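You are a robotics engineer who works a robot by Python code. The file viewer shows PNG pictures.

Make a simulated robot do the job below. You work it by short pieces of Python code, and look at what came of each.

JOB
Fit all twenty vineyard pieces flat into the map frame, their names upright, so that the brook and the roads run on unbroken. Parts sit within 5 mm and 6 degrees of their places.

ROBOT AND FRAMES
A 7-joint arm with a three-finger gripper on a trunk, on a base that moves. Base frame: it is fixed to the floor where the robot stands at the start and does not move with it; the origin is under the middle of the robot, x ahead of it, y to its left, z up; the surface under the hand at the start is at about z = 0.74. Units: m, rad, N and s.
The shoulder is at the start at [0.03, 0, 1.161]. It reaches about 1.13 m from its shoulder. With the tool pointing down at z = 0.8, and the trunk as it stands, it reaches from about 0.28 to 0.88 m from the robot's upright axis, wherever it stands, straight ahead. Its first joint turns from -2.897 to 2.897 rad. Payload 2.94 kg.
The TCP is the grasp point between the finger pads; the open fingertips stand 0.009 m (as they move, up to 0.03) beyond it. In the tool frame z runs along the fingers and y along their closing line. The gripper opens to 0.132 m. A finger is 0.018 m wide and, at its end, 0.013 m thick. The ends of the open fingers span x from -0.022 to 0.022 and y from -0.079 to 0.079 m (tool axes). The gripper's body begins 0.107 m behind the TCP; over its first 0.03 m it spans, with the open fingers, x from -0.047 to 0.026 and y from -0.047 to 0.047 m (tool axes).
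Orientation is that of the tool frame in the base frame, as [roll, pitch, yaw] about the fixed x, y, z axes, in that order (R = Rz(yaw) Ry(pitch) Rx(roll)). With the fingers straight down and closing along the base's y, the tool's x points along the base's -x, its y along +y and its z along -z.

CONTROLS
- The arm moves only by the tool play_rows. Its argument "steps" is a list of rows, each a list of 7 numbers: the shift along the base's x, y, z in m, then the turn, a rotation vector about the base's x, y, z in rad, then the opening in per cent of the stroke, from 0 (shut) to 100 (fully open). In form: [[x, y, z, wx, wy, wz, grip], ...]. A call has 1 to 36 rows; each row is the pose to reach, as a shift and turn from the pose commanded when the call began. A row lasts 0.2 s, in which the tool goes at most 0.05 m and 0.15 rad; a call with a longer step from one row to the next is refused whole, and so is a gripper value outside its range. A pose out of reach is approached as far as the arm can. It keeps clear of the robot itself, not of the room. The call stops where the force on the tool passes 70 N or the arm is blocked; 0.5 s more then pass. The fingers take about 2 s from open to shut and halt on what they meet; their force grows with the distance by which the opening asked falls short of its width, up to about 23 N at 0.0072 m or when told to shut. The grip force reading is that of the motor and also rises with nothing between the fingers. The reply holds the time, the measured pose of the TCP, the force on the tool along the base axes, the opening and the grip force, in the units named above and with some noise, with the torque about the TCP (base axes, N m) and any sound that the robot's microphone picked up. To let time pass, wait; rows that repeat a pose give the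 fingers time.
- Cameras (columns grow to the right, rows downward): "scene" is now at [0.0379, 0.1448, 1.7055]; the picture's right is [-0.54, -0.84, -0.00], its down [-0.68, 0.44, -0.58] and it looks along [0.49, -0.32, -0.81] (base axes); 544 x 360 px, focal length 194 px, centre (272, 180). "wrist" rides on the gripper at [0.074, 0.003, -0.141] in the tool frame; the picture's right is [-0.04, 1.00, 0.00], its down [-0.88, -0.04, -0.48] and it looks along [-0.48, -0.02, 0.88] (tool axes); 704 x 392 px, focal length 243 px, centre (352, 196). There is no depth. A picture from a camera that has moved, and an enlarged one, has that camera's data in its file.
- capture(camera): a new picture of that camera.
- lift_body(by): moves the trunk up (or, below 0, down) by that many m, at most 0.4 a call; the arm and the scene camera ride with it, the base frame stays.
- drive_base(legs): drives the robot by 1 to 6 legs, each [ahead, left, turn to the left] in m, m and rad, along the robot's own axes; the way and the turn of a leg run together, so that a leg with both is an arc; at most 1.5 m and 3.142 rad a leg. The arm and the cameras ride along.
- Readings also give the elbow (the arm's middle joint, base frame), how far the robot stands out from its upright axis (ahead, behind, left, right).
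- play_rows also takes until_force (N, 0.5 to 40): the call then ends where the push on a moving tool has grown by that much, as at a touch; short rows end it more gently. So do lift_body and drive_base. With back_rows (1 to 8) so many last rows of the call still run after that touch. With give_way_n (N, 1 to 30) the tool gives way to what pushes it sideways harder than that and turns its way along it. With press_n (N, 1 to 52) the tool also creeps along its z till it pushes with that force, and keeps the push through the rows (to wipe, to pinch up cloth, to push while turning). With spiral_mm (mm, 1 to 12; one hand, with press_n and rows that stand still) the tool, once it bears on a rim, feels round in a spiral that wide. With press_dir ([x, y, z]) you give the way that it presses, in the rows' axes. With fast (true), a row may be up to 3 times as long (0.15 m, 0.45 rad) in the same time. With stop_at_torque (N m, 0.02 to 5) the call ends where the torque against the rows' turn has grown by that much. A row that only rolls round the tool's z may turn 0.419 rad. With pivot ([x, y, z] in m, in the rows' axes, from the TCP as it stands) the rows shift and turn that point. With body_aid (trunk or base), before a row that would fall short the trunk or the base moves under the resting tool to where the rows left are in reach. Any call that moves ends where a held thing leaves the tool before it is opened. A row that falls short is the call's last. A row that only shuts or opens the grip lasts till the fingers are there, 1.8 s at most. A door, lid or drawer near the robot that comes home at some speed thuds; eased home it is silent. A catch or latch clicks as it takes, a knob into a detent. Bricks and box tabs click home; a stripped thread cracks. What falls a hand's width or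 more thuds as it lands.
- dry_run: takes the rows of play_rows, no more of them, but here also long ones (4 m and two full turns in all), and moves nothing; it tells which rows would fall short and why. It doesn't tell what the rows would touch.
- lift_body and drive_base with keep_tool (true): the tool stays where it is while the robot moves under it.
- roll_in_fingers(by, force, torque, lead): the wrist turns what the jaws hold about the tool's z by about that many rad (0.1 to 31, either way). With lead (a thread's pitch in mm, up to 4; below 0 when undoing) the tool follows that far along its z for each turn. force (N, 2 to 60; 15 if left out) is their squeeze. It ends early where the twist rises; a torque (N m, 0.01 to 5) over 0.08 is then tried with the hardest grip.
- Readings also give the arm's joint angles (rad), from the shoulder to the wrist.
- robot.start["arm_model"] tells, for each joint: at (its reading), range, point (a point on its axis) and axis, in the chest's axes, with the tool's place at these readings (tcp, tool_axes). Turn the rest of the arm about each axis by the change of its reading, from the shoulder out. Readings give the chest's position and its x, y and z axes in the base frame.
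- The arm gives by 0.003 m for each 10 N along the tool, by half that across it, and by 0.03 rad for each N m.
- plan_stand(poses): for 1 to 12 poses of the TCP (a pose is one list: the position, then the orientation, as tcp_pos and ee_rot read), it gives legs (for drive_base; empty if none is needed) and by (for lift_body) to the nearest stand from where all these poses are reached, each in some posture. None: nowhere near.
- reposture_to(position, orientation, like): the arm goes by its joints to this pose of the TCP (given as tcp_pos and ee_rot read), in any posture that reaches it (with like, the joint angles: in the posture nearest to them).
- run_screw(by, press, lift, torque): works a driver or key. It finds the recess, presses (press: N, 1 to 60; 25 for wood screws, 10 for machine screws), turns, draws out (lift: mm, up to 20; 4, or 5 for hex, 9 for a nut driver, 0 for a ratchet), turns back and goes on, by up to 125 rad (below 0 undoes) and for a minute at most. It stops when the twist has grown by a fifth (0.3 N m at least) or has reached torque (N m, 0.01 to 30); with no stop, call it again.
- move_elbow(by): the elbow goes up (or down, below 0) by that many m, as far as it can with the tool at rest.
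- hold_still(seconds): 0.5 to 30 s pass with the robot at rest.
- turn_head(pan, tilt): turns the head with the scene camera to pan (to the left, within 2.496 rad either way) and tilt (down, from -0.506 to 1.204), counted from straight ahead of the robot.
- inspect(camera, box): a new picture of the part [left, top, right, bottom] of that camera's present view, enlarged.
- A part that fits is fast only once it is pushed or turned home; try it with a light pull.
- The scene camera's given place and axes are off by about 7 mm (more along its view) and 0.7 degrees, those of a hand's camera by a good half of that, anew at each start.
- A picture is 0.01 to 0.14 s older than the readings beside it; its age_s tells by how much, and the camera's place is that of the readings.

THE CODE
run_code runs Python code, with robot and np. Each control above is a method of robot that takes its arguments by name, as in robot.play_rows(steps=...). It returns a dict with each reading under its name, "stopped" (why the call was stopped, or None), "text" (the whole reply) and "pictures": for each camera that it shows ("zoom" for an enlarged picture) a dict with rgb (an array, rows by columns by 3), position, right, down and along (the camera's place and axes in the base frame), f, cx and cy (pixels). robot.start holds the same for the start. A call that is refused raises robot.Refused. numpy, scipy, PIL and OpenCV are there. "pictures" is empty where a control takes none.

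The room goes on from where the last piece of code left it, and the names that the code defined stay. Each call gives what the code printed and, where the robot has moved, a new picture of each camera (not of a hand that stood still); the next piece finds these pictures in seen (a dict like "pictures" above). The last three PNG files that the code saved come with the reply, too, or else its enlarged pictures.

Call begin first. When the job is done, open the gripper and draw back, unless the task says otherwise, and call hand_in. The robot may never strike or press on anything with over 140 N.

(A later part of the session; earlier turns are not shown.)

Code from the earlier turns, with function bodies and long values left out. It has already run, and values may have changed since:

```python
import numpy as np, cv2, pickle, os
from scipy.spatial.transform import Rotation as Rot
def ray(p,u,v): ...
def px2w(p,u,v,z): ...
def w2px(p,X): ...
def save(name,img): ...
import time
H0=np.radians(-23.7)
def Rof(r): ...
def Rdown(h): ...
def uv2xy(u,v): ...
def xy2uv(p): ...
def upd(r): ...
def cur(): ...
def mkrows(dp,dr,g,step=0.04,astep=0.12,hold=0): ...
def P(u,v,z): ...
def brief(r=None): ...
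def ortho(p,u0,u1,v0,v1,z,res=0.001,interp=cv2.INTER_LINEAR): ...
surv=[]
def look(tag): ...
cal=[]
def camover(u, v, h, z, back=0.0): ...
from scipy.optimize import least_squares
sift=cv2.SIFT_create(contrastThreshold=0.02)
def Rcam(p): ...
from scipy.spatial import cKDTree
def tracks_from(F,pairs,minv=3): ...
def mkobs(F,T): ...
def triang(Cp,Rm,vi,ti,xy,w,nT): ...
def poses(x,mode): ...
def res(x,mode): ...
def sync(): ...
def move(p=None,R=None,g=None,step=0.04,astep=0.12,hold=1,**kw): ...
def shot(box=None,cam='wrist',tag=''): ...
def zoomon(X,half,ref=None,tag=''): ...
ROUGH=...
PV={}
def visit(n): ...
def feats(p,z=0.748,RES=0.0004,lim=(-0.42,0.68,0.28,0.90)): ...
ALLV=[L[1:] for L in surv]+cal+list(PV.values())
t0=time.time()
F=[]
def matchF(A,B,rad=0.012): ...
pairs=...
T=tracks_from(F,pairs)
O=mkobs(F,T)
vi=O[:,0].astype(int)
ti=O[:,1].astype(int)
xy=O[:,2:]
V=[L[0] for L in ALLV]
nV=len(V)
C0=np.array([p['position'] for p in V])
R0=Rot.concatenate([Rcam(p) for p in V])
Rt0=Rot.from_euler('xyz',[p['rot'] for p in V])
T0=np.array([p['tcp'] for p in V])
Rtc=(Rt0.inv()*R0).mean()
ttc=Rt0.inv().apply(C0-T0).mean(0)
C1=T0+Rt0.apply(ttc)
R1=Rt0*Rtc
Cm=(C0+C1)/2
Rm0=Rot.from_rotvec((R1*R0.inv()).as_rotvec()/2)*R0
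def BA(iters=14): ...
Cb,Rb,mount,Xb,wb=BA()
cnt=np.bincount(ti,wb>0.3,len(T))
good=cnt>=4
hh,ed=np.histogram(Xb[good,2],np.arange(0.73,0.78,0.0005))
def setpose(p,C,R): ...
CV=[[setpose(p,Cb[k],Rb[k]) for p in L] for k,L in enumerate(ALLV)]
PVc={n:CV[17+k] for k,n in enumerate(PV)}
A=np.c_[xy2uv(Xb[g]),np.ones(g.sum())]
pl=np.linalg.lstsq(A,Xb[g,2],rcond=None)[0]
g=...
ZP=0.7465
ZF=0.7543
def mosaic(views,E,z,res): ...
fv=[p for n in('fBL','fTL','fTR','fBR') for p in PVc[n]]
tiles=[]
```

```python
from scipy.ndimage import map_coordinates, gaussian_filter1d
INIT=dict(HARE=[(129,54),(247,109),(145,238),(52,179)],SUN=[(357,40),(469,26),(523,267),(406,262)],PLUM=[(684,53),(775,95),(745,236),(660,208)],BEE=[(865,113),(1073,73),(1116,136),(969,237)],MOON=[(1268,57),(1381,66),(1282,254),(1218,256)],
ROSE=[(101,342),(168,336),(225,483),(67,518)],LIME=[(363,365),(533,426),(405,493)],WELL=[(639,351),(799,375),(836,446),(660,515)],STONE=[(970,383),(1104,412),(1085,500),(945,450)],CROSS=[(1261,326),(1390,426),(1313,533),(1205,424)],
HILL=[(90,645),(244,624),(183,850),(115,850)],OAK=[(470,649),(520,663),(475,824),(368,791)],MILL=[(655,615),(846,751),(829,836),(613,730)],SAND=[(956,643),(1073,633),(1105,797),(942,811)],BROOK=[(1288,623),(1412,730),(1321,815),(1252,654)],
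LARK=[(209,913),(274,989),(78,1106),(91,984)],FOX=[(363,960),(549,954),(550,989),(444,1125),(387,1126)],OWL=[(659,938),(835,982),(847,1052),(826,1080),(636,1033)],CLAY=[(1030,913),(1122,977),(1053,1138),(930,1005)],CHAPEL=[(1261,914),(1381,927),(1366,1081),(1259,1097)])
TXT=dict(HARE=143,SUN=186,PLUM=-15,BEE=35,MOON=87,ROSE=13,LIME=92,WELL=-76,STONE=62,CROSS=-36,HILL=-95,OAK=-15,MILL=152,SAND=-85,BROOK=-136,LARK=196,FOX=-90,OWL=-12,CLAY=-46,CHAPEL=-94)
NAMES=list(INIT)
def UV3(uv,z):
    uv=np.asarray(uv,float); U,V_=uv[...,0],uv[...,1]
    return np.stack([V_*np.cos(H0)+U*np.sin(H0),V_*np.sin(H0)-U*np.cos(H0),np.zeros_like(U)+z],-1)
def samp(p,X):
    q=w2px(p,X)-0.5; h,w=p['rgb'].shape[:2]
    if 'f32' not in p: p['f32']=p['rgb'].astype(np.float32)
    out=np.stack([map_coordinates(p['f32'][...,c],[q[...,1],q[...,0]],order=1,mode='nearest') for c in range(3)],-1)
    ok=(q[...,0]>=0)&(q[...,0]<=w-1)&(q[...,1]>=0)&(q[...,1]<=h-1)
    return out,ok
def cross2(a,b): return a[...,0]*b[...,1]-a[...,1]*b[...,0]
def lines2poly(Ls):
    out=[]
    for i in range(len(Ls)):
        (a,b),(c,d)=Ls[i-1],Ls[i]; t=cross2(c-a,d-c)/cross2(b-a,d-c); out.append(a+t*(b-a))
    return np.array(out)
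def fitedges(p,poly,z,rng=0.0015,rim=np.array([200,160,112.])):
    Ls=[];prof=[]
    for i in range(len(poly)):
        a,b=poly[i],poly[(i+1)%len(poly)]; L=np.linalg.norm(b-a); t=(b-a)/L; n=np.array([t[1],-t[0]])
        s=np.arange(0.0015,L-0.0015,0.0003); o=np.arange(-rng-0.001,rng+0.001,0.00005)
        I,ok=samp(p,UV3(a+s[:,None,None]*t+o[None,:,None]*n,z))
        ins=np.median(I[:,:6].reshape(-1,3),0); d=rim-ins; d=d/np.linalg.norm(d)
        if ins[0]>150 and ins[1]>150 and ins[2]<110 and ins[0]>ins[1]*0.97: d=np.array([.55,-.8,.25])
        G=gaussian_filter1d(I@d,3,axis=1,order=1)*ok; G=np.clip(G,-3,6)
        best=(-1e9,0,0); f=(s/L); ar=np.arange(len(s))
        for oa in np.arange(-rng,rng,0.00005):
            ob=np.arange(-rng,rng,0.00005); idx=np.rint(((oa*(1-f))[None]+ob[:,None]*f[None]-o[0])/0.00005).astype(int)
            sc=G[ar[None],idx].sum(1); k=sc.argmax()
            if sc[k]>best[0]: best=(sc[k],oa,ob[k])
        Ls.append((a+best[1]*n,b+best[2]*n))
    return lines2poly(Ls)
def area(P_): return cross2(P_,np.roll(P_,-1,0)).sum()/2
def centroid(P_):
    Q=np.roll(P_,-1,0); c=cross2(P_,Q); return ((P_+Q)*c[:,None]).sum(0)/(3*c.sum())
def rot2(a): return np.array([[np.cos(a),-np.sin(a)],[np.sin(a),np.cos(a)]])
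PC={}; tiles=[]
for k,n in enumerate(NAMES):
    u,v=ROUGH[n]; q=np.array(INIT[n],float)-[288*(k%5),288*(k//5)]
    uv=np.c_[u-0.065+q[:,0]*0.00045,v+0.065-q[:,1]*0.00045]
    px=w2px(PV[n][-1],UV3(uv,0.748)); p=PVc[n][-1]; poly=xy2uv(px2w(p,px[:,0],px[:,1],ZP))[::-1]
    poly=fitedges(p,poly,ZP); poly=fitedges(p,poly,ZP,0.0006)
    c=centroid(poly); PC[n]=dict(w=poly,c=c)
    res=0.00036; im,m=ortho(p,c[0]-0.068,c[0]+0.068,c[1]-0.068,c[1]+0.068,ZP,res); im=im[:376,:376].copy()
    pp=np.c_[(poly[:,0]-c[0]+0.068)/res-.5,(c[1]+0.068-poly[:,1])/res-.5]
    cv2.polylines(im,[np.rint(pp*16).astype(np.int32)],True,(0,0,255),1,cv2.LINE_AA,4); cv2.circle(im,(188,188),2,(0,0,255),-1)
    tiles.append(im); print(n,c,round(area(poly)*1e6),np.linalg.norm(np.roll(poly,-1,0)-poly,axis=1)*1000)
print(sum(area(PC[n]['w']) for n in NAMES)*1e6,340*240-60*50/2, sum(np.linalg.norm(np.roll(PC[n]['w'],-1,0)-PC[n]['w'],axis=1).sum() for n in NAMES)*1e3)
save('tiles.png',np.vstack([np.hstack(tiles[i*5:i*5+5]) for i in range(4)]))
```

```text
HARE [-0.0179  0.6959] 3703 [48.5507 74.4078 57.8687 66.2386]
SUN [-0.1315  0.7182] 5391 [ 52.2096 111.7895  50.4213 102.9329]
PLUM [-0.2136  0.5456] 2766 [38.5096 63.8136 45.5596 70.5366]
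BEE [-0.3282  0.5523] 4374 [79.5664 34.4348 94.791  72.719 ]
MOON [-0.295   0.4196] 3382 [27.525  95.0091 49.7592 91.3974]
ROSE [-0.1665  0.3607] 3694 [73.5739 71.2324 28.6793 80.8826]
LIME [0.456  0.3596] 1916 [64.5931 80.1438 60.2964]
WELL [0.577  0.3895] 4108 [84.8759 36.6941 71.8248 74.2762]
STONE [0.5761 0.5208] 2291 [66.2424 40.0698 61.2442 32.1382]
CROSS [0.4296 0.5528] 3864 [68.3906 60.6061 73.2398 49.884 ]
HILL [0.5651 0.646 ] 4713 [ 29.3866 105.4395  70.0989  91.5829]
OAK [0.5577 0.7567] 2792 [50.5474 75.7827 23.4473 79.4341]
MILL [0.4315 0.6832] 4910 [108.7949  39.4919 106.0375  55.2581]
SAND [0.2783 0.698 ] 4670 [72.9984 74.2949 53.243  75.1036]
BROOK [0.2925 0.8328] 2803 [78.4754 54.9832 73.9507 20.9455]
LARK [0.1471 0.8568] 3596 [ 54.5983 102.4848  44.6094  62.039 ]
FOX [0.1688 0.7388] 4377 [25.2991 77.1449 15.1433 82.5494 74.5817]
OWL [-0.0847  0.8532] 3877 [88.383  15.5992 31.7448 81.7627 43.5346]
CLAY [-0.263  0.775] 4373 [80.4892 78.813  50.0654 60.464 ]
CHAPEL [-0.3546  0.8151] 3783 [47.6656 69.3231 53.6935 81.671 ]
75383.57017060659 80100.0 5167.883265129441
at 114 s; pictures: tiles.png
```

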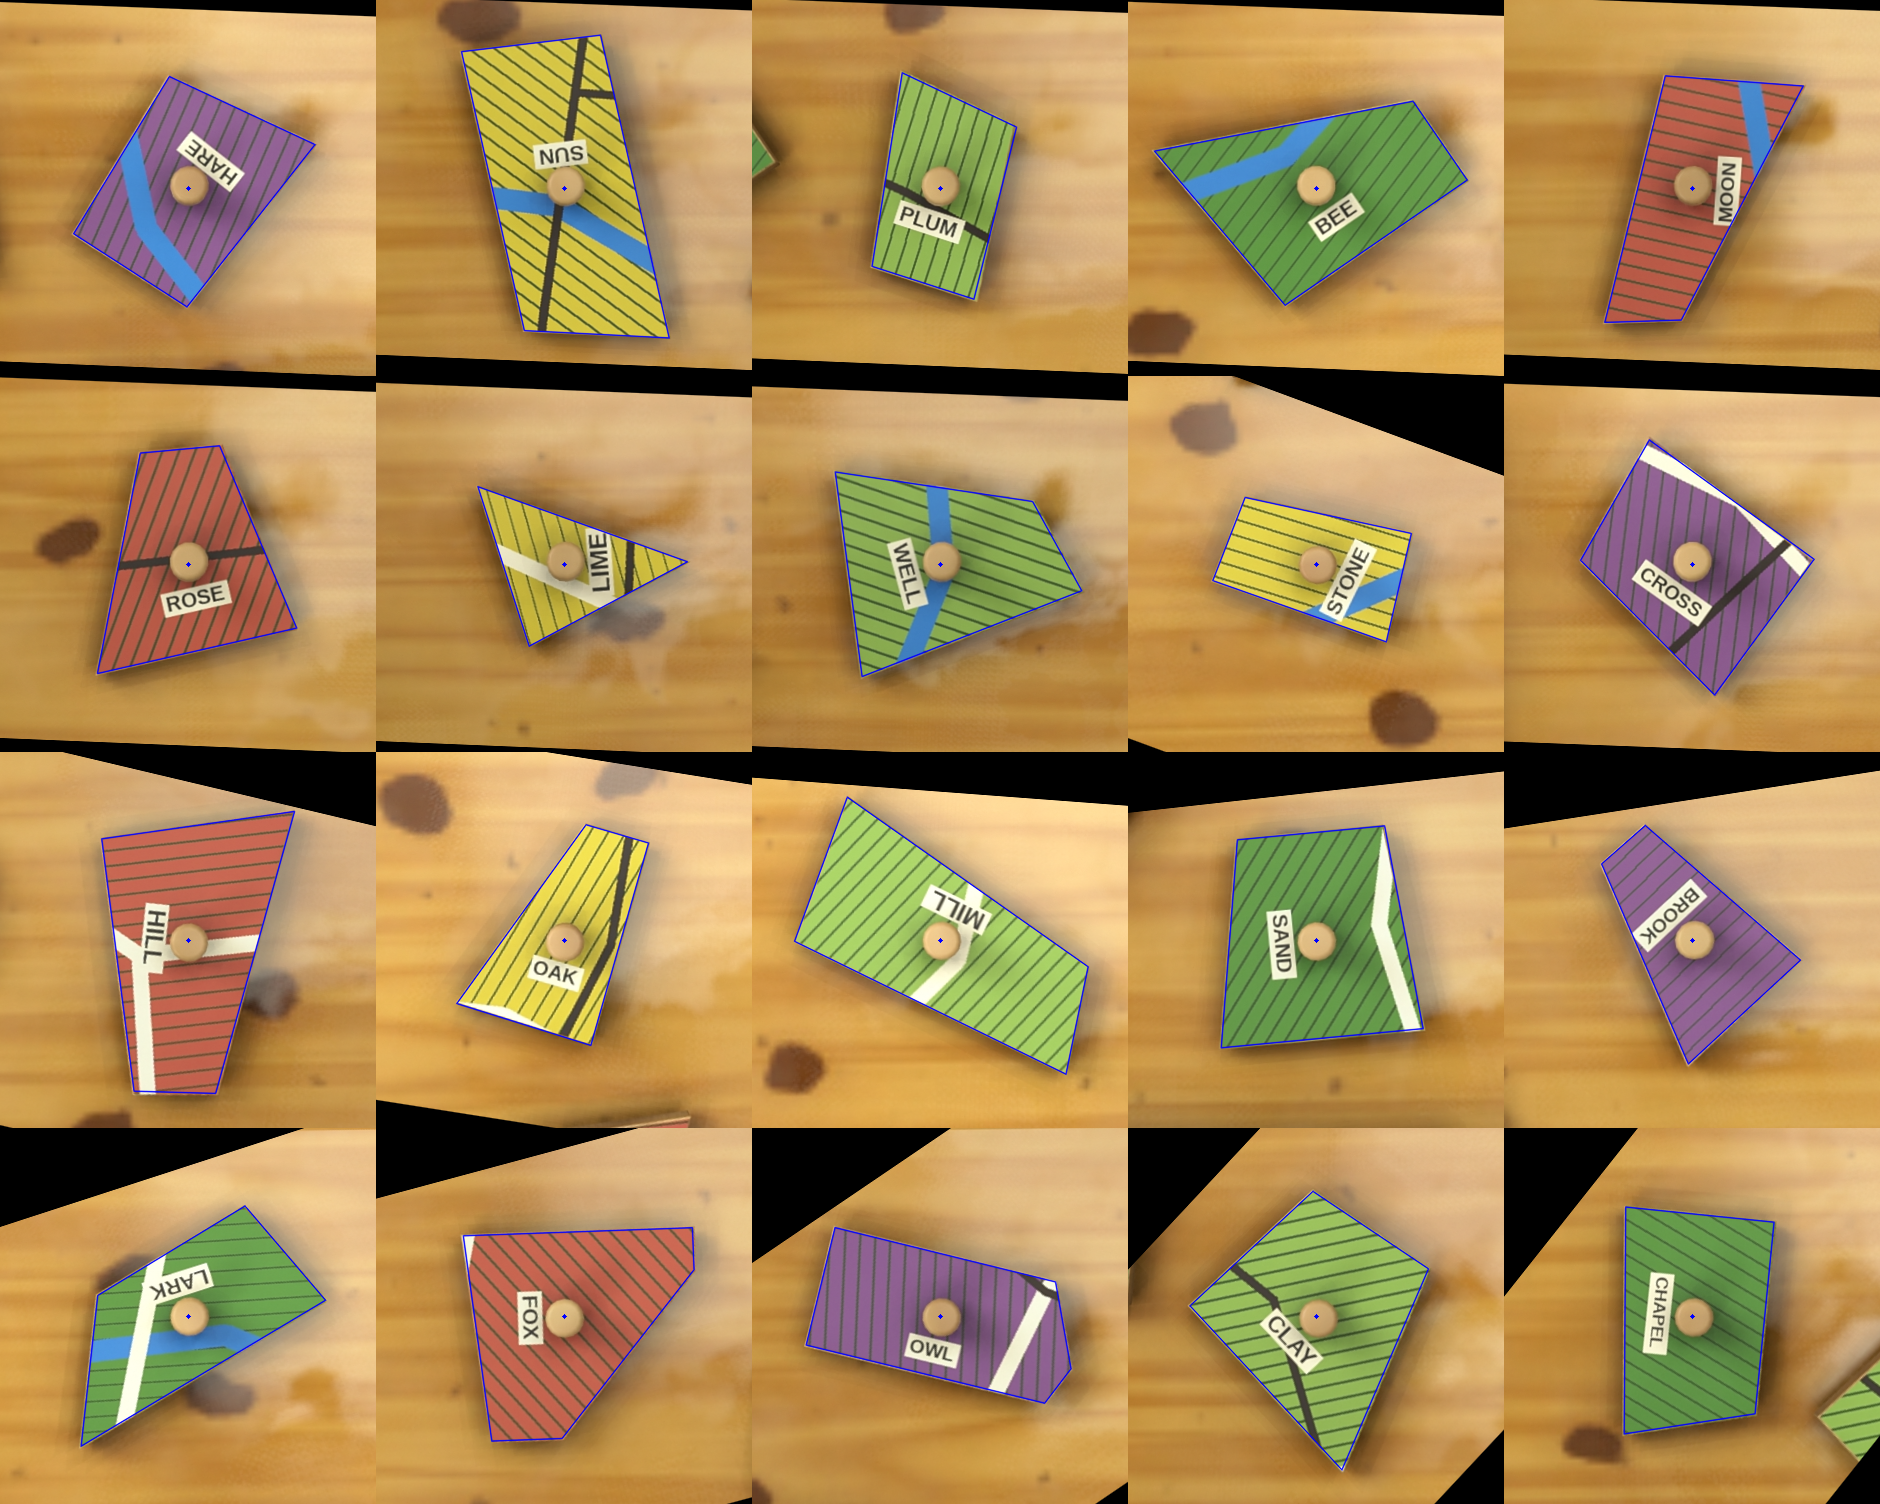

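```python
TR=0.0002; TH=0.07; TN=700
def gridpts(N=TN,res=TR):
    a=(np.arange(N)+.5-N/2)*res; U,V_=np.meshgrid(a,-a); return np.stack([U,V_],-1)
GP=gridpts()
def upright(n,ang):
    I,ok=samp(PVc[n][-1],UV3(PC[n]['c']+GP@rot2(ang).T,ZP)); return I
def polypx(poly,N=TN,res=TR): return np.c_[poly[:,0]/res+N/2-.5,-poly[:,1]/res+N/2-.5]
def pmask(poly,N=TN,res=TR):
    m=np.zeros((N,N),np.uint8); cv2.fillPoly(m,[np.rint(polypx(poly,N,res)*16).astype(np.int32)],1,cv2.LINE_8,4); return m
for n in NAMES:
    a=np.radians(TXT[n]); I=upright(n,a)
    # label angle from the orientation of its long edges
    g=cv2.GaussianBlur(I[...,2],(0,0),1.5); reg=(np.abs(GP[...,0])<0.016)&(GP[...,1]<-0.0075)&(GP[...,1]>-0.02)
    reg&=cv2.erode(pmask((PC[n]['w']-PC[n]['c'])@rot2(a)),np.ones((9,9),np.uint8))>0
    gx=cv2.Sobel(g,cv2.CV_32F,1,0); gy=cv2.Sobel(g,cv2.CV_32F,0,1); pts=GP[reg]; w=gy[reg]
    best=max((np.sum(gaussian_filter1d(np.bincount(((pts@[-np.sin(d),np.cos(d)]+0.04)/0.00005).astype(int),w,1000),3)**2),d) for d in np.radians(np.arange(-6,6,0.1)))
    PC[n]['a']=a+best[1]; PC[n]['poly']=(PC[n]['w']-PC[n]['c'])@rot2(PC[n]['a']); PC[n]['img']=upright(n,PC[n]['a'])
    e=np.roll(PC[n]['poly'],-1,0)-PC[n]['poly']
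    print(n,round(np.degrees(PC[n]['a']),1),[(round(float(np.degrees(np.arctan2(d[1],d[0]))),1),round(float(np.linalg.norm(d)*1000),1)) for d in e])
tiles=[]
for n in NAMES:
    im=PC[n]['img'].copy(); im[pmask(PC[n]['poly'])==0]=128; tiles.append(cv2.resize(im,(350,350),interpolation=cv2.INTER_AREA))
save('tiles.png',np.vstack([np.hstack(tiles[i*5:i*5+5]) for i in range(4)]))
```

```text
HARE 141.8 [(-174.6, 48.6), (-90.1, 74.4), (13.2, 57.9), (96.9, 66.2)]
SUN 186.7 [(170.4, 52.2), (-83.9, 111.8), (0.1, 50.4), (96.0, 102.9)]
PLUM -17.9 [(0.0, 38.5), (94.0, 63.8), (172.5, 45.6), (-81.0, 70.5)]
BEE 35.0 [(-0.5, 79.6), (89.5, 34.4), (155.9, 94.8), (-84.7, 72.7)]
MOON 85.7 [(-83.9, 27.5), (-23.2, 95.0), (90.1, 49.8), (170.5, 91.4)]
ROSE 13.0 [(-0.1, 73.6), (99.9, 71.2), (172.2, 28.7), (-114.0, 80.9)]
LIME 94.1 [(-66.0, 64.6), (66.2, 80.1), (-166.3, 60.3)]
WELL -75.1 [(96.4, 84.9), (-166.1, 36.7), (-113.4, 71.8), (-7.4, 74.3)]
STONE 63.5 [(-82.9, 66.2), (13.5, 40.1), (104.3, 61.2), (-174.7, 32.1)]
CROSS -35.6 [(-9.5, 68.4), (89.3, 60.6), (179.7, 73.2), (-84.1, 49.9)]
HILL -96.3 [(94.7, 29.4), (170.7, 105.4), (-75.6, 70.1), (13.6, 91.6)]
OAK -15.8 [(-1.6, 50.5), (89.9, 75.8), (179.5, 23.4), (-110.1, 79.4)]
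MILL 153.6 [(-179.7, 108.8), (-75.2, 39.5), (-8.8, 106.0), (96.3, 55.3)]
SAND -84.8 [(90.2, 73.0), (-174.4, 74.3), (-89.8, 53.2), (-9.6, 75.1)]
BROOK -137.1 [(70.6, 78.5), (179.9, 55.0), (-83.8, 74.0), (-1.6, 20.9)]
LARK 197.3 [(66.4, 54.6), (-166.5, 102.5), (-66.8, 44.6), (14.0, 62.0)]
FOX -88.6 [(90.7, 25.3), (140.6, 77.1), (-179.2, 15.1), (-89.4, 82.5), (6.5, 74.6)]
OWL -14.0 [(0.3, 88.4), (66.6, 15.6), (114.1, 31.7), (-179.8, 81.8), (-89.8, 43.5)]
CLAY -47.1 [(-0.1, 80.5), (113.8, 78.8), (-166.7, 50.1), (-89.9, 60.5)]
CHAPEL -95.8 [(104.5, 47.7), (-179.9, 69.3), (-90.0, 53.7), (5.4, 81.7)]
at 114 s; pictures: tiles.png
```

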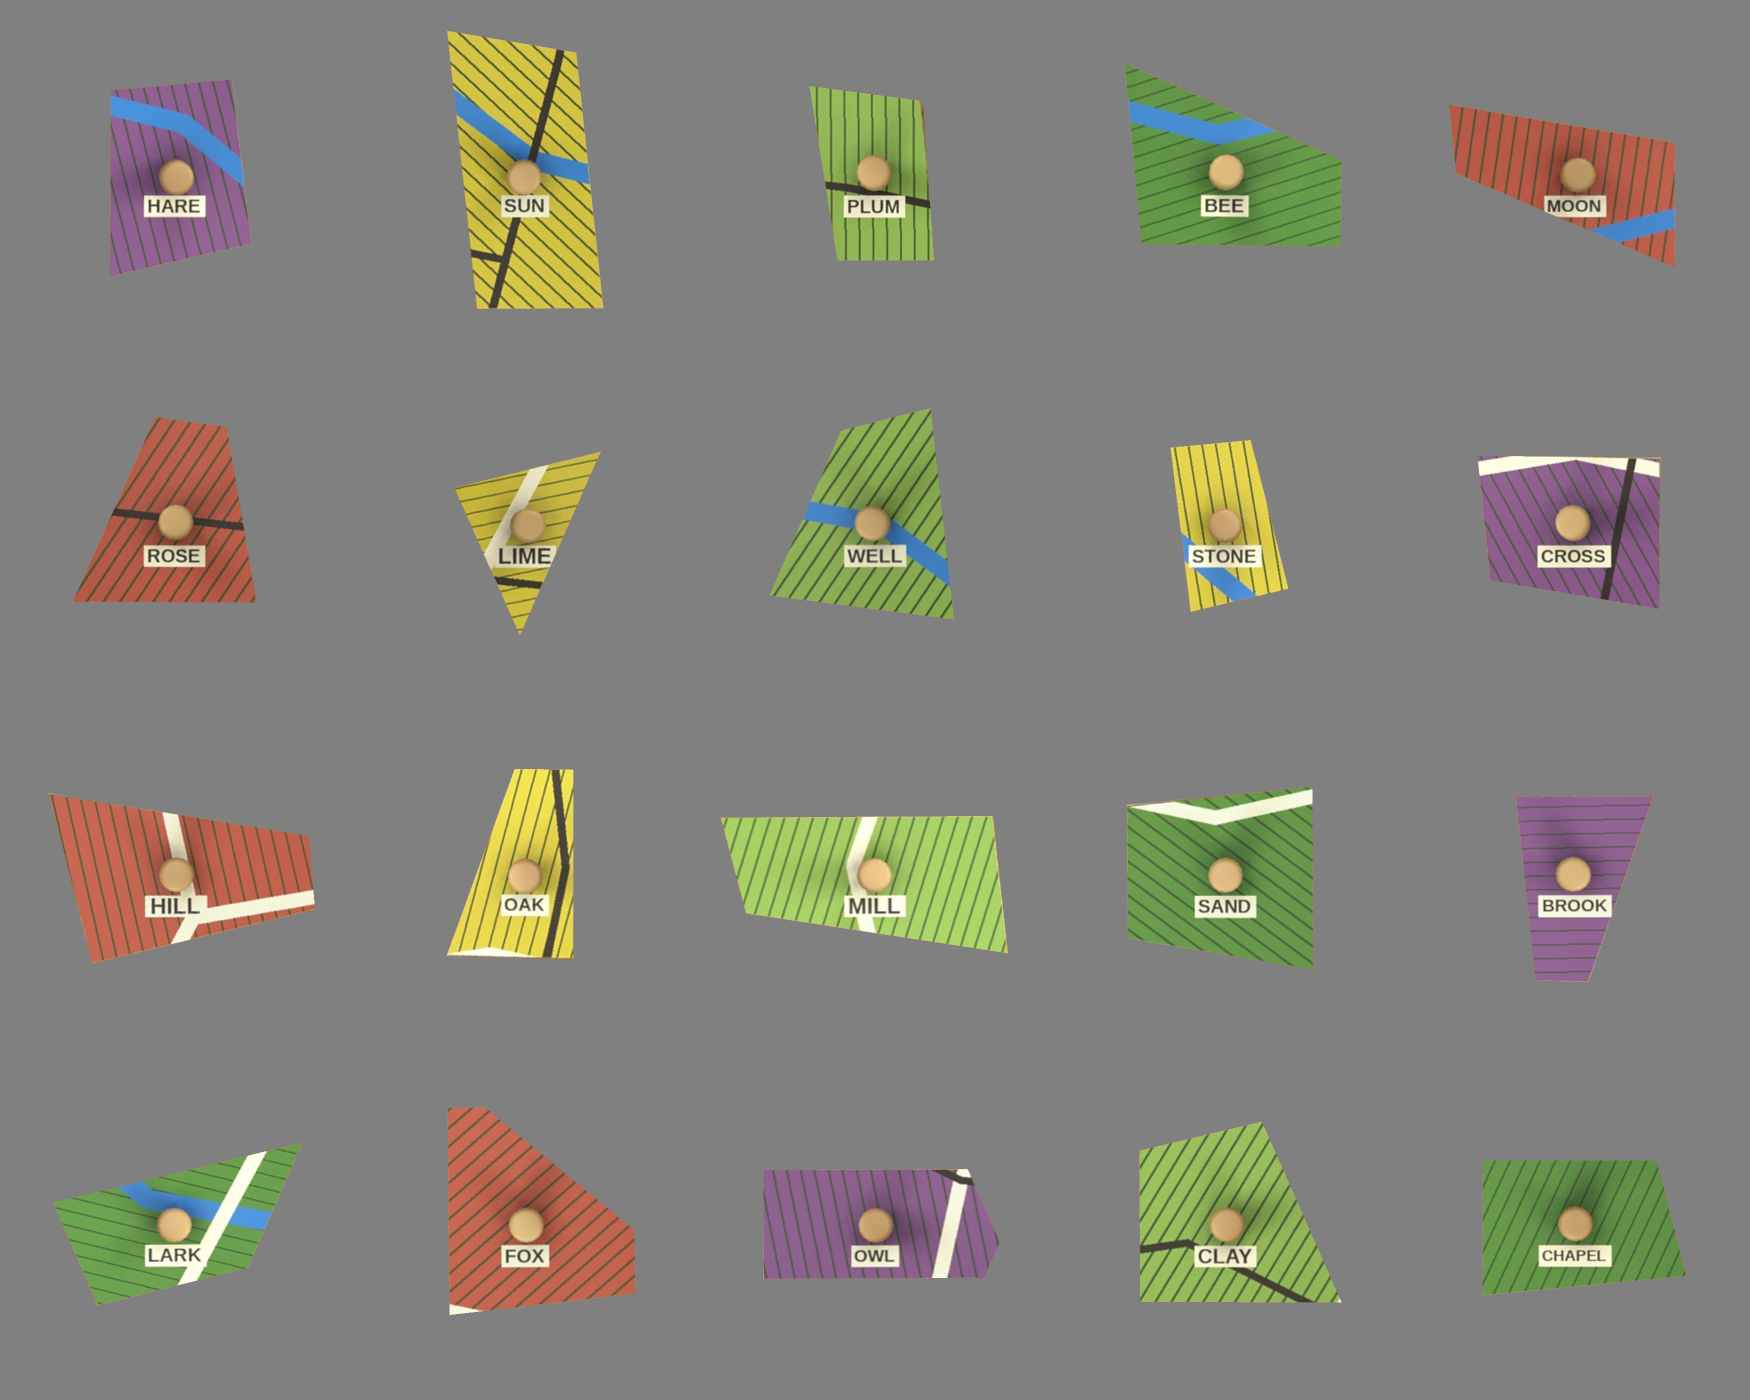

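```python
fp=np.array([(172,887),(1203,872),(1195,296),(1013,147),(162,158)],float); fp=np.c_[-0.09+fp[:,0]*0.00033,0.64-fp[:,1]*0.00033]
def edgepts(p,a,b,z,rng=0.0012,seg=0.01,sign=1):
    L=np.linalg.norm(b-a); t=(b-a)/L; n=np.array([t[1],-t[0]]); out=[]
    for s0 in np.arange(0.003,L-seg-0.002,seg):
        s=np.arange(s0,s0+seg,0.0004); o=np.arange(-rng-0.0006,rng+0.0006,0.00004)
        I,ok=samp(p,UV3(a+s[:,None,None]*t+o[None,:,None]*n,z))
        if not ok.all(): continue
        pr=np.median(I.mean(-1),0); G=sign*gaussian_filter1d(pr,4,order=1); G[:15]=0; G[-15:]=0; k=G.argmax()
        if G[k]>1.0: out.append(a+s.mean()*t+o[k]*n)
    return out
Ls=[]
for i in range(5):
    a,b=fp[i],fp[(i+1)%5]; pts=np.array([q for p in fv for q in edgepts(p,a,b,ZF)])
    L=np.linalg.norm(b-a); t=(b-a)/L; n=np.array([t[1],-t[0]]); s=(pts-a)@t; o=(pts-a)@n
    f=least_squares(lambda x:(x[0]+x[1]*s/L-o)*1e3,[0,0],loss='cauchy',f_scale=0.1); print(len(pts),f.x*1e3,np.median(np.abs(f.fun)))
    Ls.append((a+f.x[0]*n,b+(f.x[0]+f.x[1])*n))
FW=lines2poly(Ls); e=np.roll(FW,-1,0)-FW; print(FW,np.linalg.norm(e,axis=1),np.degrees(np.arctan2(e[:,1],e[:,0])))
FA=np.mean([np.arctan2(e[0,1],e[0,0]),np.arctan2(-e[3,1],-e[3,0]),np.arctan2(-e[1,0],e[1,1]),np.arctan2(e[4,0],-e[4,1])]); FO=FW[0]
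FP=(FW-FO)@rot2(FA); print(np.degrees(FA),FP*1000)
ANCH=dict(OWL=((-1,-1),(1,1)),CLAY=((-1,-1),(1,46.5)),HARE=((-1,-1),(1,109)),CHAPEL=((-1,1),(1,239)),MILL=((-1,1),(72.5,239)),BROOK=((-1,1),(183,239)),OAK=((1,1),(263.5,239)),FOX=((-1,1),(265,239)),SAND=((1,1),(339,162)),MOON=((1,1),(339,87)),BEE=((1,-1),(339,1)),SUN=((-1,-1),(207,1)),PLUM=((-1,-1),(166.5,1)),ROSE=((-1,-1),(91.5,1)),CROSS=((1,1),(263.5,161)),STONE=((-1,1),(52,188)),HILL=((-1,1),(85,199)),LARK=((-1,0),(52,119)),LIME=((-1,0),(71,76)),WELL=((1,1),(190,151)))
SOL={}
for n,(d,a) in ANCH.items():
    q=PC[n]['poly']; SOL[n]=np.r_[np.array(a)*1e-3-q[(q@np.array(d)).argmax()],0.]
def place(poly,s): return poly@rot2(s[2]).T+s[:2]
def adjacency(SOL,tol=0.006):
    E=[(n,i,place(PC[n]['poly'],SOL[n])) for n in SOL for i in range(len(PC[n]['poly']))]+[('F',i,FP[::-1]) for i in range(5)]
    out=[]
    for x,(n,i,A) in enumerate(E):
        a,b=A[i],A[(i+1)%len(A)]; L=np.linalg.norm(b-a); t=(b-a)/L
        for m,j,B in E[x+1:]:
            if m==n: continue
            c,d=B[j],B[(j+1)%len(B)]
            if (d-c)@t/np.linalg.norm(d-c)>-0.995: continue
            s0,s1=max(0,(d-a)@t),min(L,(c-a)@t)
            if s1-s0<0.005: continue
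            if abs(cross2((d-c)/np.linalg.norm(d-c),a+t*(s0+s1)/2-c))<tol: out.append((n,i,m,j,s0/L,s1/L))
    return out
def gaps(SOL,ADJ):
    out=[]
    for n,i,m,j,f0,f1 in ADJ:
        A=place(PC[n]['poly'],SOL[n]); B=FP[::-1] if m=='F' else place(PC[m]['poly'],SOL[m])
        a,b=A[i],A[(i+1)%len(A)]; c,d=B[j],B[(j+1)%len(B)]; t=(d-c)/np.linalg.norm(d-c)
        out.append([-cross2(t,a+f*(b-a)-c) for f in(f0,f1)])
    return np.array(out)*1e3
def solve(SOL):
    for it in range(2):
        ADJ=adjacency(SOL); isF=np.array([a[2]=='F' for a in ADJ])
        def f(x): return (gaps(dict(zip(NAMES,x[2:].reshape(-1,3))),ADJ)-np.where(isF,x[1],x[0])[:,None]).ravel()
        s=least_squares(f,np.r_[1.8,0.9,np.concatenate([SOL[n] for n in NAMES])],loss='soft_l1',f_scale=0.15); SOL=dict(zip(NAMES,s.x[2:].reshape(-1,3)))
    print('gaps',s.x[:2],'rms',s.fun.std(),len(ADJ))
    for a,g in zip(ADJ,s.fun.reshape(-1,2)):
        if np.abs(g).max()>0.25: print(a[:4],g)
    return SOL,ADJ
SOL,ADJ=solve(SOL)
for n in NAMES: print(n,SOL[n][:2]*1000,np.degrees(SOL[n][2]).round(2))
def f2uv(q): return FO+np.asarray(q)@rot2(FA).T
def render(SOL,res=0.00033):
    E=(-0.09,0.35,0.30,0.64); im=mosaic(fv,E,ZF,res).astype(np.float32)
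    us=np.arange(E[0],E[1]-1e-9,res)+res/2; vs=np.arange(E[3],E[2]+1e-9,-res)-res/2; G=np.stack(np.meshgrid(us,vs),-1)
    Fq=(G-FO)@rot2(FA)
    for n in SOL:
        l=(Fq-SOL[n][:2])@rot2(SOL[n][2]); mx=(l[...,0]/TR+TN/2-.5).astype(np.float32); my=(-l[...,1]/TR+TN/2-.5).astype(np.float32)
        m=cv2.remap(pmask(PC[n]['poly']),mx,my,cv2.INTER_NEAREST)>0; im[m]=cv2.remap(PC[n]['img'],mx,my,cv2.INTER_LINEAR)[m]
    return im
save('sol.png',render(SOL))
```

```text
103 [0.0368 0.3538] 0.013323452788442191
52 [-0.0821  0.1435] 0.03202883256557594
34 [-0.1314 -0.4327] 0.05999999999999615
144 [-0.0631 -0.0866] 0.026532586388147088
73 [ 0.1335 -0.0389] 0.047336387337416505
[[-0.0333  0.3473]
 [ 0.3069  0.3518]
 [ 0.3044  0.5421]
 [ 0.2435  0.5914]
 [-0.0367  0.5877]] [0.3403 0.1903 0.0784 0.2802 0.2405] [   0.774    90.7525  141.0128 -179.2418  -89.2048]
0.7699560917684929 [[  0.       0.    ]
 [340.2782   0.0238]
 [340.3362 190.2908]
 [280.0748 240.4224]
 [ -0.1058 240.4797]]
gaps [1.8225 1.1035] rms 0.22444529679864983 62
('SUN', 0, 'CROSS', 0) [-0.1138 -0.2641]
('SUN', 1, 'PLUM', 1) [-1.0692  0.1888]
('PLUM', 0, 'F', 3) [-0.1399  0.4815]
('PLUM', 2, 'WELL', 3) [-0.151  0.617]
('CROSS', 1, 'SAND', 2) [ 0.6532 -0.0324]
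('CROSS', 2, 'OAK', 0) [-1.2073 -0.2167]
('CROSS', 2, 'BROOK', 3) [-0.0236  0.5887]
('HILL', 3, 'LARK', 1) [-0.5683 -0.1715]
('OAK', 2, 'F', 0) [-0.1655 -0.2913]
('SAND', 1, 'FOX', 4) [ 0.1873 -0.3282]
('BROOK', 1, 'F', 0) [ 0.3577 -0.0557]
('LARK', 2, 'CLAY', 1) [ 0.4163 -0.2435]
('FOX', 1, 'F', 1) [ 0.0621 -0.3697]
('CHAPEL', 1, 'F', 0) [0.1948 0.4283]
HARE [ 26.8033 149.5467] 0.1
SUN [226.6886  54.4079] -0.08
PLUM [181.2718  35.3662] 0.88
BEE [292.7372  29.1765] 0.59
MOON [299.3367  74.6786] -0.24
ROSE [132.2447  31.9717] 0.07
LIME [98.7248 61.3572] -0.02
WELL [167.2382 104.8666] -0.23
STONE [ 72.8571 157.2306] 0.03
CROSS [229.0732 136.0053] 0.03
HILL [133.2057 166.852 ] 0.1
OAK [244.0415 197.3229] 0.18
MILL [133.6238 216.1369] -0.42
SAND [304.055  127.1288] -0.09
BROOK [206.1548 207.8204] -0.33
LARK [100.7934 109.8168] -0.29
FOX [295.5743 192.2353] -0.65
OWL [45.6965 22.4388] -0.32
CLAY [35.167  77.2609] -0.06
CHAPEL [ 37.9061 213.3482] 0.05
at 114 s; pictures: sol.png
```

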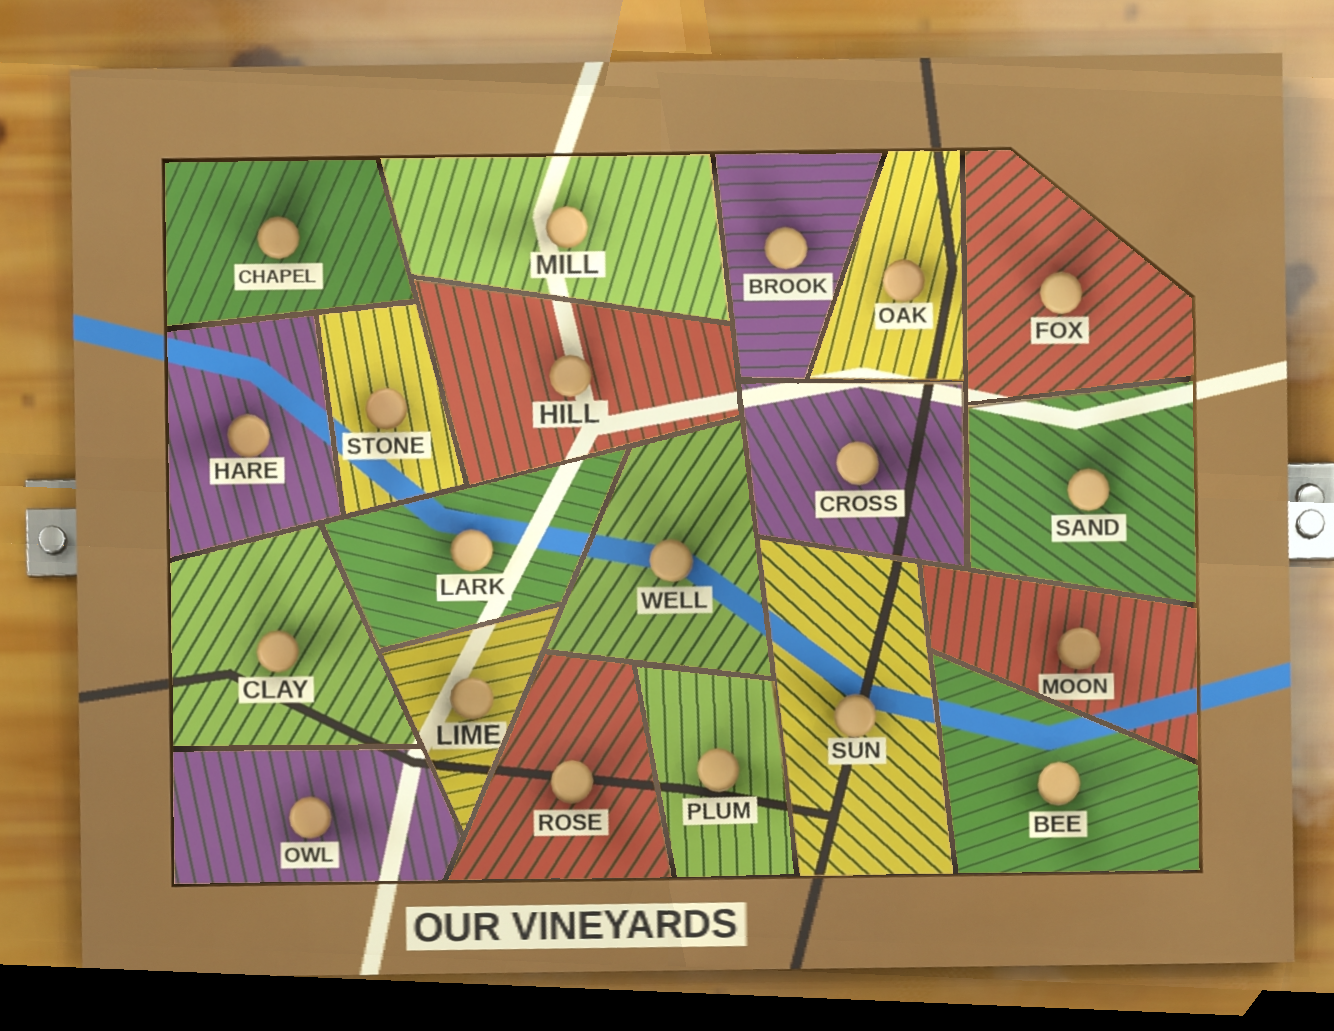

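```python
def fitedges2(p,poly,z,rng=0.0012,rim=np.array([205,165,115.])):
    Ls=[]
    for i in range(len(poly)):
        a,b=poly[i],poly[(i+1)%len(poly)]; L=np.linalg.norm(b-a); t=(b-a)/L; n=np.array([t[1],-t[0]])
        s=np.arange(0.0015,L-0.0015,0.0002); o=np.arange(-rng-0.001,rng+0.001,0.00005)
        I,ok=samp(p,UV3(a+s[:,None,None]*t+o[None,:,None]*n,z))
        # 'printed' score: distance in hue/lightness from wood colours
        Is=I.sum(-1,keepdims=True)+1e-3; c=I/Is
        base=np.median(samp(p,UV3(poly.mean(0)+(poly[:,None]-poly.mean(0))*np.linspace(.4,.8,60)[None,:,None],z))[0].reshape(-1,3),0); cb=base/base.sum()
        cr=rim/rim.sum(); d=cr-cb; sc=((c-cb)@d)/(d@d)
        inner=np.abs(((c[:,4:10]-cb)).sum(1)/6).sum(-1)<0.05
        inner&=(np.abs(I[:,4:10].mean((1,2))-base.mean())<25)
        G=gaussian_filter1d(np.clip(sc,0,0.8),2.5,axis=1,order=1)*ok*inner[:,None]
        best=(-1e9,0,0); f=(s/L); ar=np.arange(len(s))
        for oa in np.arange(-rng,rng,0.00005):
            ob=np.arange(-rng,rng,0.00005); idx=np.rint(((oa*(1-f))[None]+ob[:,None]*f[None]-o[0])/0.00005).astype(int)
            v=G[ar[None],idx].sum(1); k=v.argmax()
            if v[k]>best[0]: best=(v[k],oa,ob[k])
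        Ls.append((a+best[1]*n,b+best[2]*n))
    return lines2poly(Ls)
def strips(names,key='w'):
    rows=[]
    for n in names:
        poly=PC[n][key]; row=[]
        for i in range(len(poly)):
            a,b=poly[i],poly[(i+1)%len(poly)]; L=np.linalg.norm(b-a); t=(b-a)/L; nn=np.array([t[1],-t[0]])
            s=np.linspace(-0.002,L+0.002,296); o=(np.arange(80)-40)*0.00005
            I,ok=samp(PVc[n][-1],UV3(a+s[None,:,None]*t+o[:,None,None]*nn,ZP)); I[40,::6]=(0,0,255); I[40,1::6]=(0,0,255)
            I=np.pad(I,((2,2),(2,2),(0,0))); row.append(I)
        while len(row)<5: row.append(np.zeros_like(row[0]))
        row=np.ascontiguousarray(np.hstack(row).astype(np.uint8)); cv2.putText(row,n,(1400,40),0,0.6,(255,255,255),2); rows.append(row)
    return np.vstack(rows)
save('strips.png',strips(NAMES))
```

```text
at 114 s; pictures: strips.png
```

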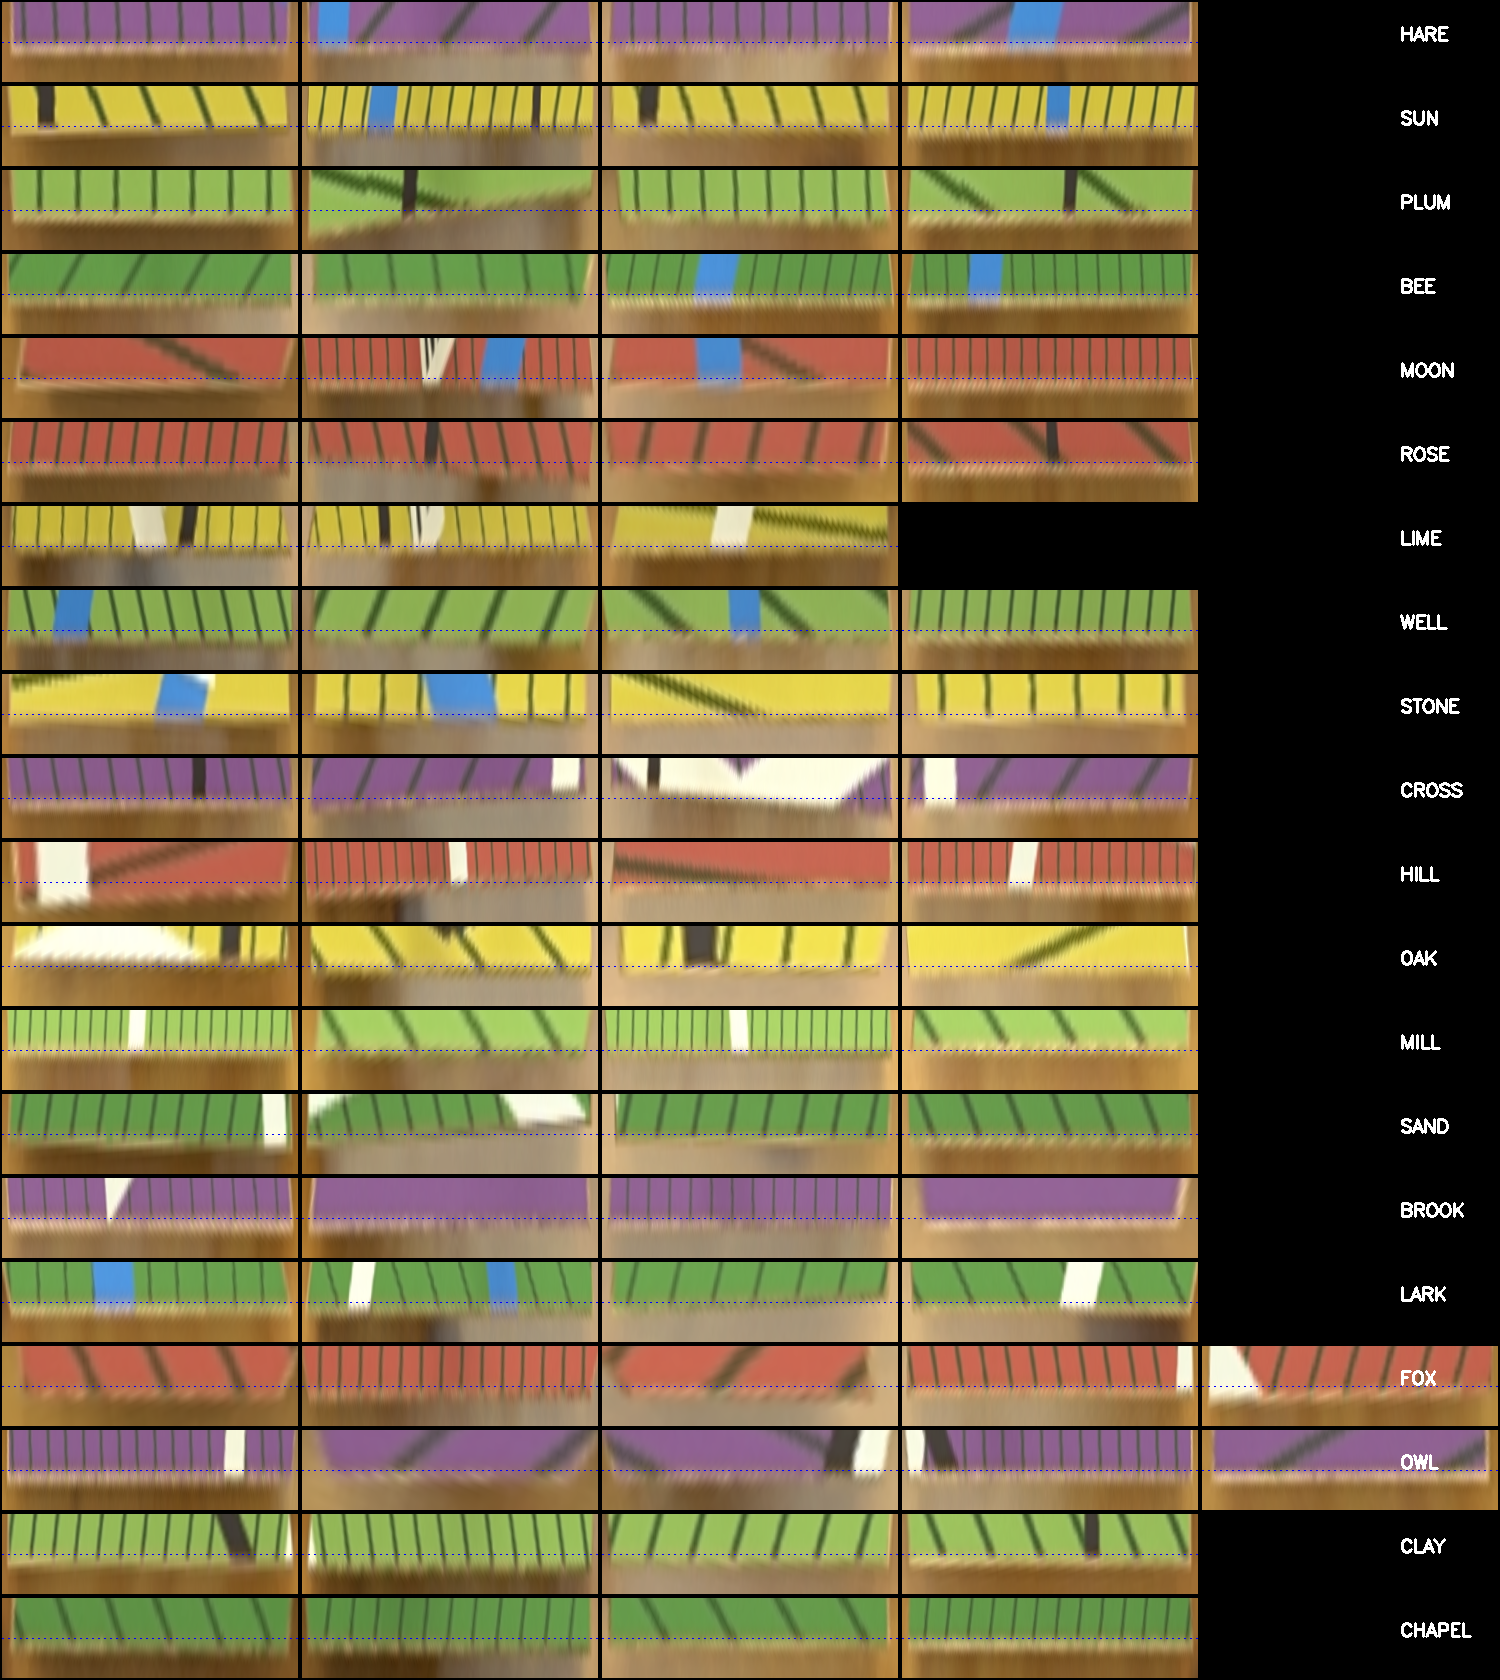

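```python
def fitedges2(p,poly,z,rng=0.0014):
    Ls=[]
    base=np.median(samp(p,UV3(poly.mean(0)+(poly[:,None]-poly.mean(0))*np.linspace(.4,.8,60)[None,:,None],z))[0].reshape(-1,3),0); cb=base/base.sum()
    for i in range(len(poly)):
        a,b=poly[i],poly[(i+1)%len(poly)]; L=np.linalg.norm(b-a); t=(b-a)/L; n=np.array([t[1],-t[0]])
        s=np.arange(0.0015,L-0.0015,0.0002); o=np.arange(-rng-0.001,rng+0.001,0.00005)
        I,ok=samp(p,UV3(a+s[:,None,None]*t+o[None,:,None]*n,z))
        # printed-ness: near the base colour, or white, blue or dark line
        dist=np.linalg.norm(I-base,axis=-1); 
        pr=np.clip(1-(dist-10)/45,0,1)
        pr=np.maximum(pr,np.clip((I[...,2]-150)/40,0,1))
        G=-gaussian_filter1d(pr,3,axis=1,order=1)*ok
        # only the last printed sample counts
        outer=np.maximum.accumulate(pr[:,::-1],1)[:,::-1]; G=-gaussian_filter1d(outer,3,axis=1,order=1)*ok
        best=(-1e9,0,0); f=(s/L); ar=np.arange(len(s))
        for oa in np.arange(-rng,rng,0.00005):
            ob=np.arange(-rng,rng,0.00005); idx=np.rint(((oa*(1-f))[None]+ob[:,None]*f[None]-o[0])/0.00005).astype(int)
            v=G[ar[None],idx].sum(1); k=v.argmax()
            if v[k]>best[0]: best=(v[k],oa,ob[k])
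        Ls.append((a+best[1]*n,b+best[2]*n))
    return lines2poly(Ls)
for n in NAMES:
    PC[n]['w']=fitedges2(PVc[n][-1],PC[n]['w'],ZP)
    PC[n]['c']=centroid(PC[n]['w']); PC[n]['poly']=(PC[n]['w']-PC[n]['c'])@rot2(PC[n]['a'])
save('strips.png',strips(NAMES))
SOL,ADJ=solve(SOL)
for n in NAMES:
    PC[n]['a']-=SOL[n][2]; SOL[n][2]=0; PC[n]['poly']=(PC[n]['w']-PC[n]['c'])@rot2(PC[n]['a']); PC[n]['img']=upright(n,PC[n]['a'])
    print(n,SOL[n][:2]*1000,PC[n]['c'],np.degrees(PC[n]['a']).round(2),np.linalg.norm(PC[n]['c']).round(3))
```

```text
gaps [1.6021 1.222 ] rms 0.22936151210302672 62
('SUN', 0, 'CROSS', 0) [-0.2667 -0.04  ]
('SUN', 2, 'F', 3) [-0.3624 -0.0254]
('PLUM', 3, 'ROSE', 1) [-0.1207 -0.9887]
('ROSE', 0, 'F', 3) [-0.2546 -0.0236]
('ROSE', 2, 'WELL', 3) [ 0.371  -0.5373]
('ROSE', 3, 'OWL', 1) [-0.2962 -0.128 ]
('LIME', 0, 'OWL', 2) [-0.0249  0.3075]
('WELL', 1, 'HILL', 3) [ 0.079  -0.3915]
('STONE', 2, 'HILL', 2) [-0.627   0.2005]
('STONE', 3, 'CHAPEL', 3) [ 0.1683 -0.3637]
('HILL', 1, 'MILL', 2) [-1.2658  0.0845]
('HILL', 2, 'CHAPEL', 0) [0.4388 0.4193]
('HILL', 3, 'LARK', 1) [-0.4973  0.1493]
('MILL', 1, 'CHAPEL', 0) [-0.605   0.0793]
('MILL', 3, 'BROOK', 2) [-0.2649  0.0476]
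('SAND', 0, 'F', 2) [0.4039 0.0812]
('BROOK', 1, 'F', 0) [0.2728 0.0062]
('CLAY', 3, 'F', 4) [ 0.1321 -0.4743]
('CHAPEL', 2, 'F', 4) [0.0896 0.2546]
HARE [ 26.9247 150.0204] [-0.0178  0.6958] 141.69 0.696
SUN [226.9237  54.5102] [-0.1316  0.7182] 186.7 0.73
PLUM [181.4299  35.4976] [-0.2137  0.5453] -18.03 0.586
BEE [292.7356  29.4158] [-0.3282  0.5523] 34.39 0.642
MOON [299.2557  74.8528] [-0.2949  0.4196] 85.85 0.513
ROSE [132.4027  32.5207] [-0.1668  0.3607] 12.77 0.397
LIME [98.6896 62.2473] [0.456  0.3596] 94.21 0.581
WELL [167.2374 106.0272] [0.577  0.3893] -74.85 0.696
STONE [ 72.8241 157.6979] [0.5761 0.5208] 63.69 0.777
CROSS [228.9809 135.8804] [0.4294 0.5529] -35.67 0.7
HILL [133.1884 167.5873] [0.5649 0.6452] -96.86 0.858
OAK [243.4947 197.3359] [0.5577 0.757 ] -16.01 0.94
MILL [133.4921 216.0692] [0.4319 0.6831] 153.62 0.808
SAND [303.858  127.1585] [0.2782 0.6977] -84.84 0.751
BROOK [205.6925 207.7393] [0.2926 0.8328] -136.97 0.883
LARK [100.82   110.6783] [0.147  0.8567] 197.41 0.869
FOX [295.0995 192.0233] [0.1689 0.7386] -87.95 0.758
OWL [45.8301 22.6298] [-0.0846  0.8532] -13.83 0.857
CLAY [35.4031 77.4991] [-0.2629  0.7748] -47.11 0.818
CHAPEL [ 38.2631 213.5771] [-0.3544  0.8149] -95.97 0.889
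at 114 s; pictures: strips.png
```

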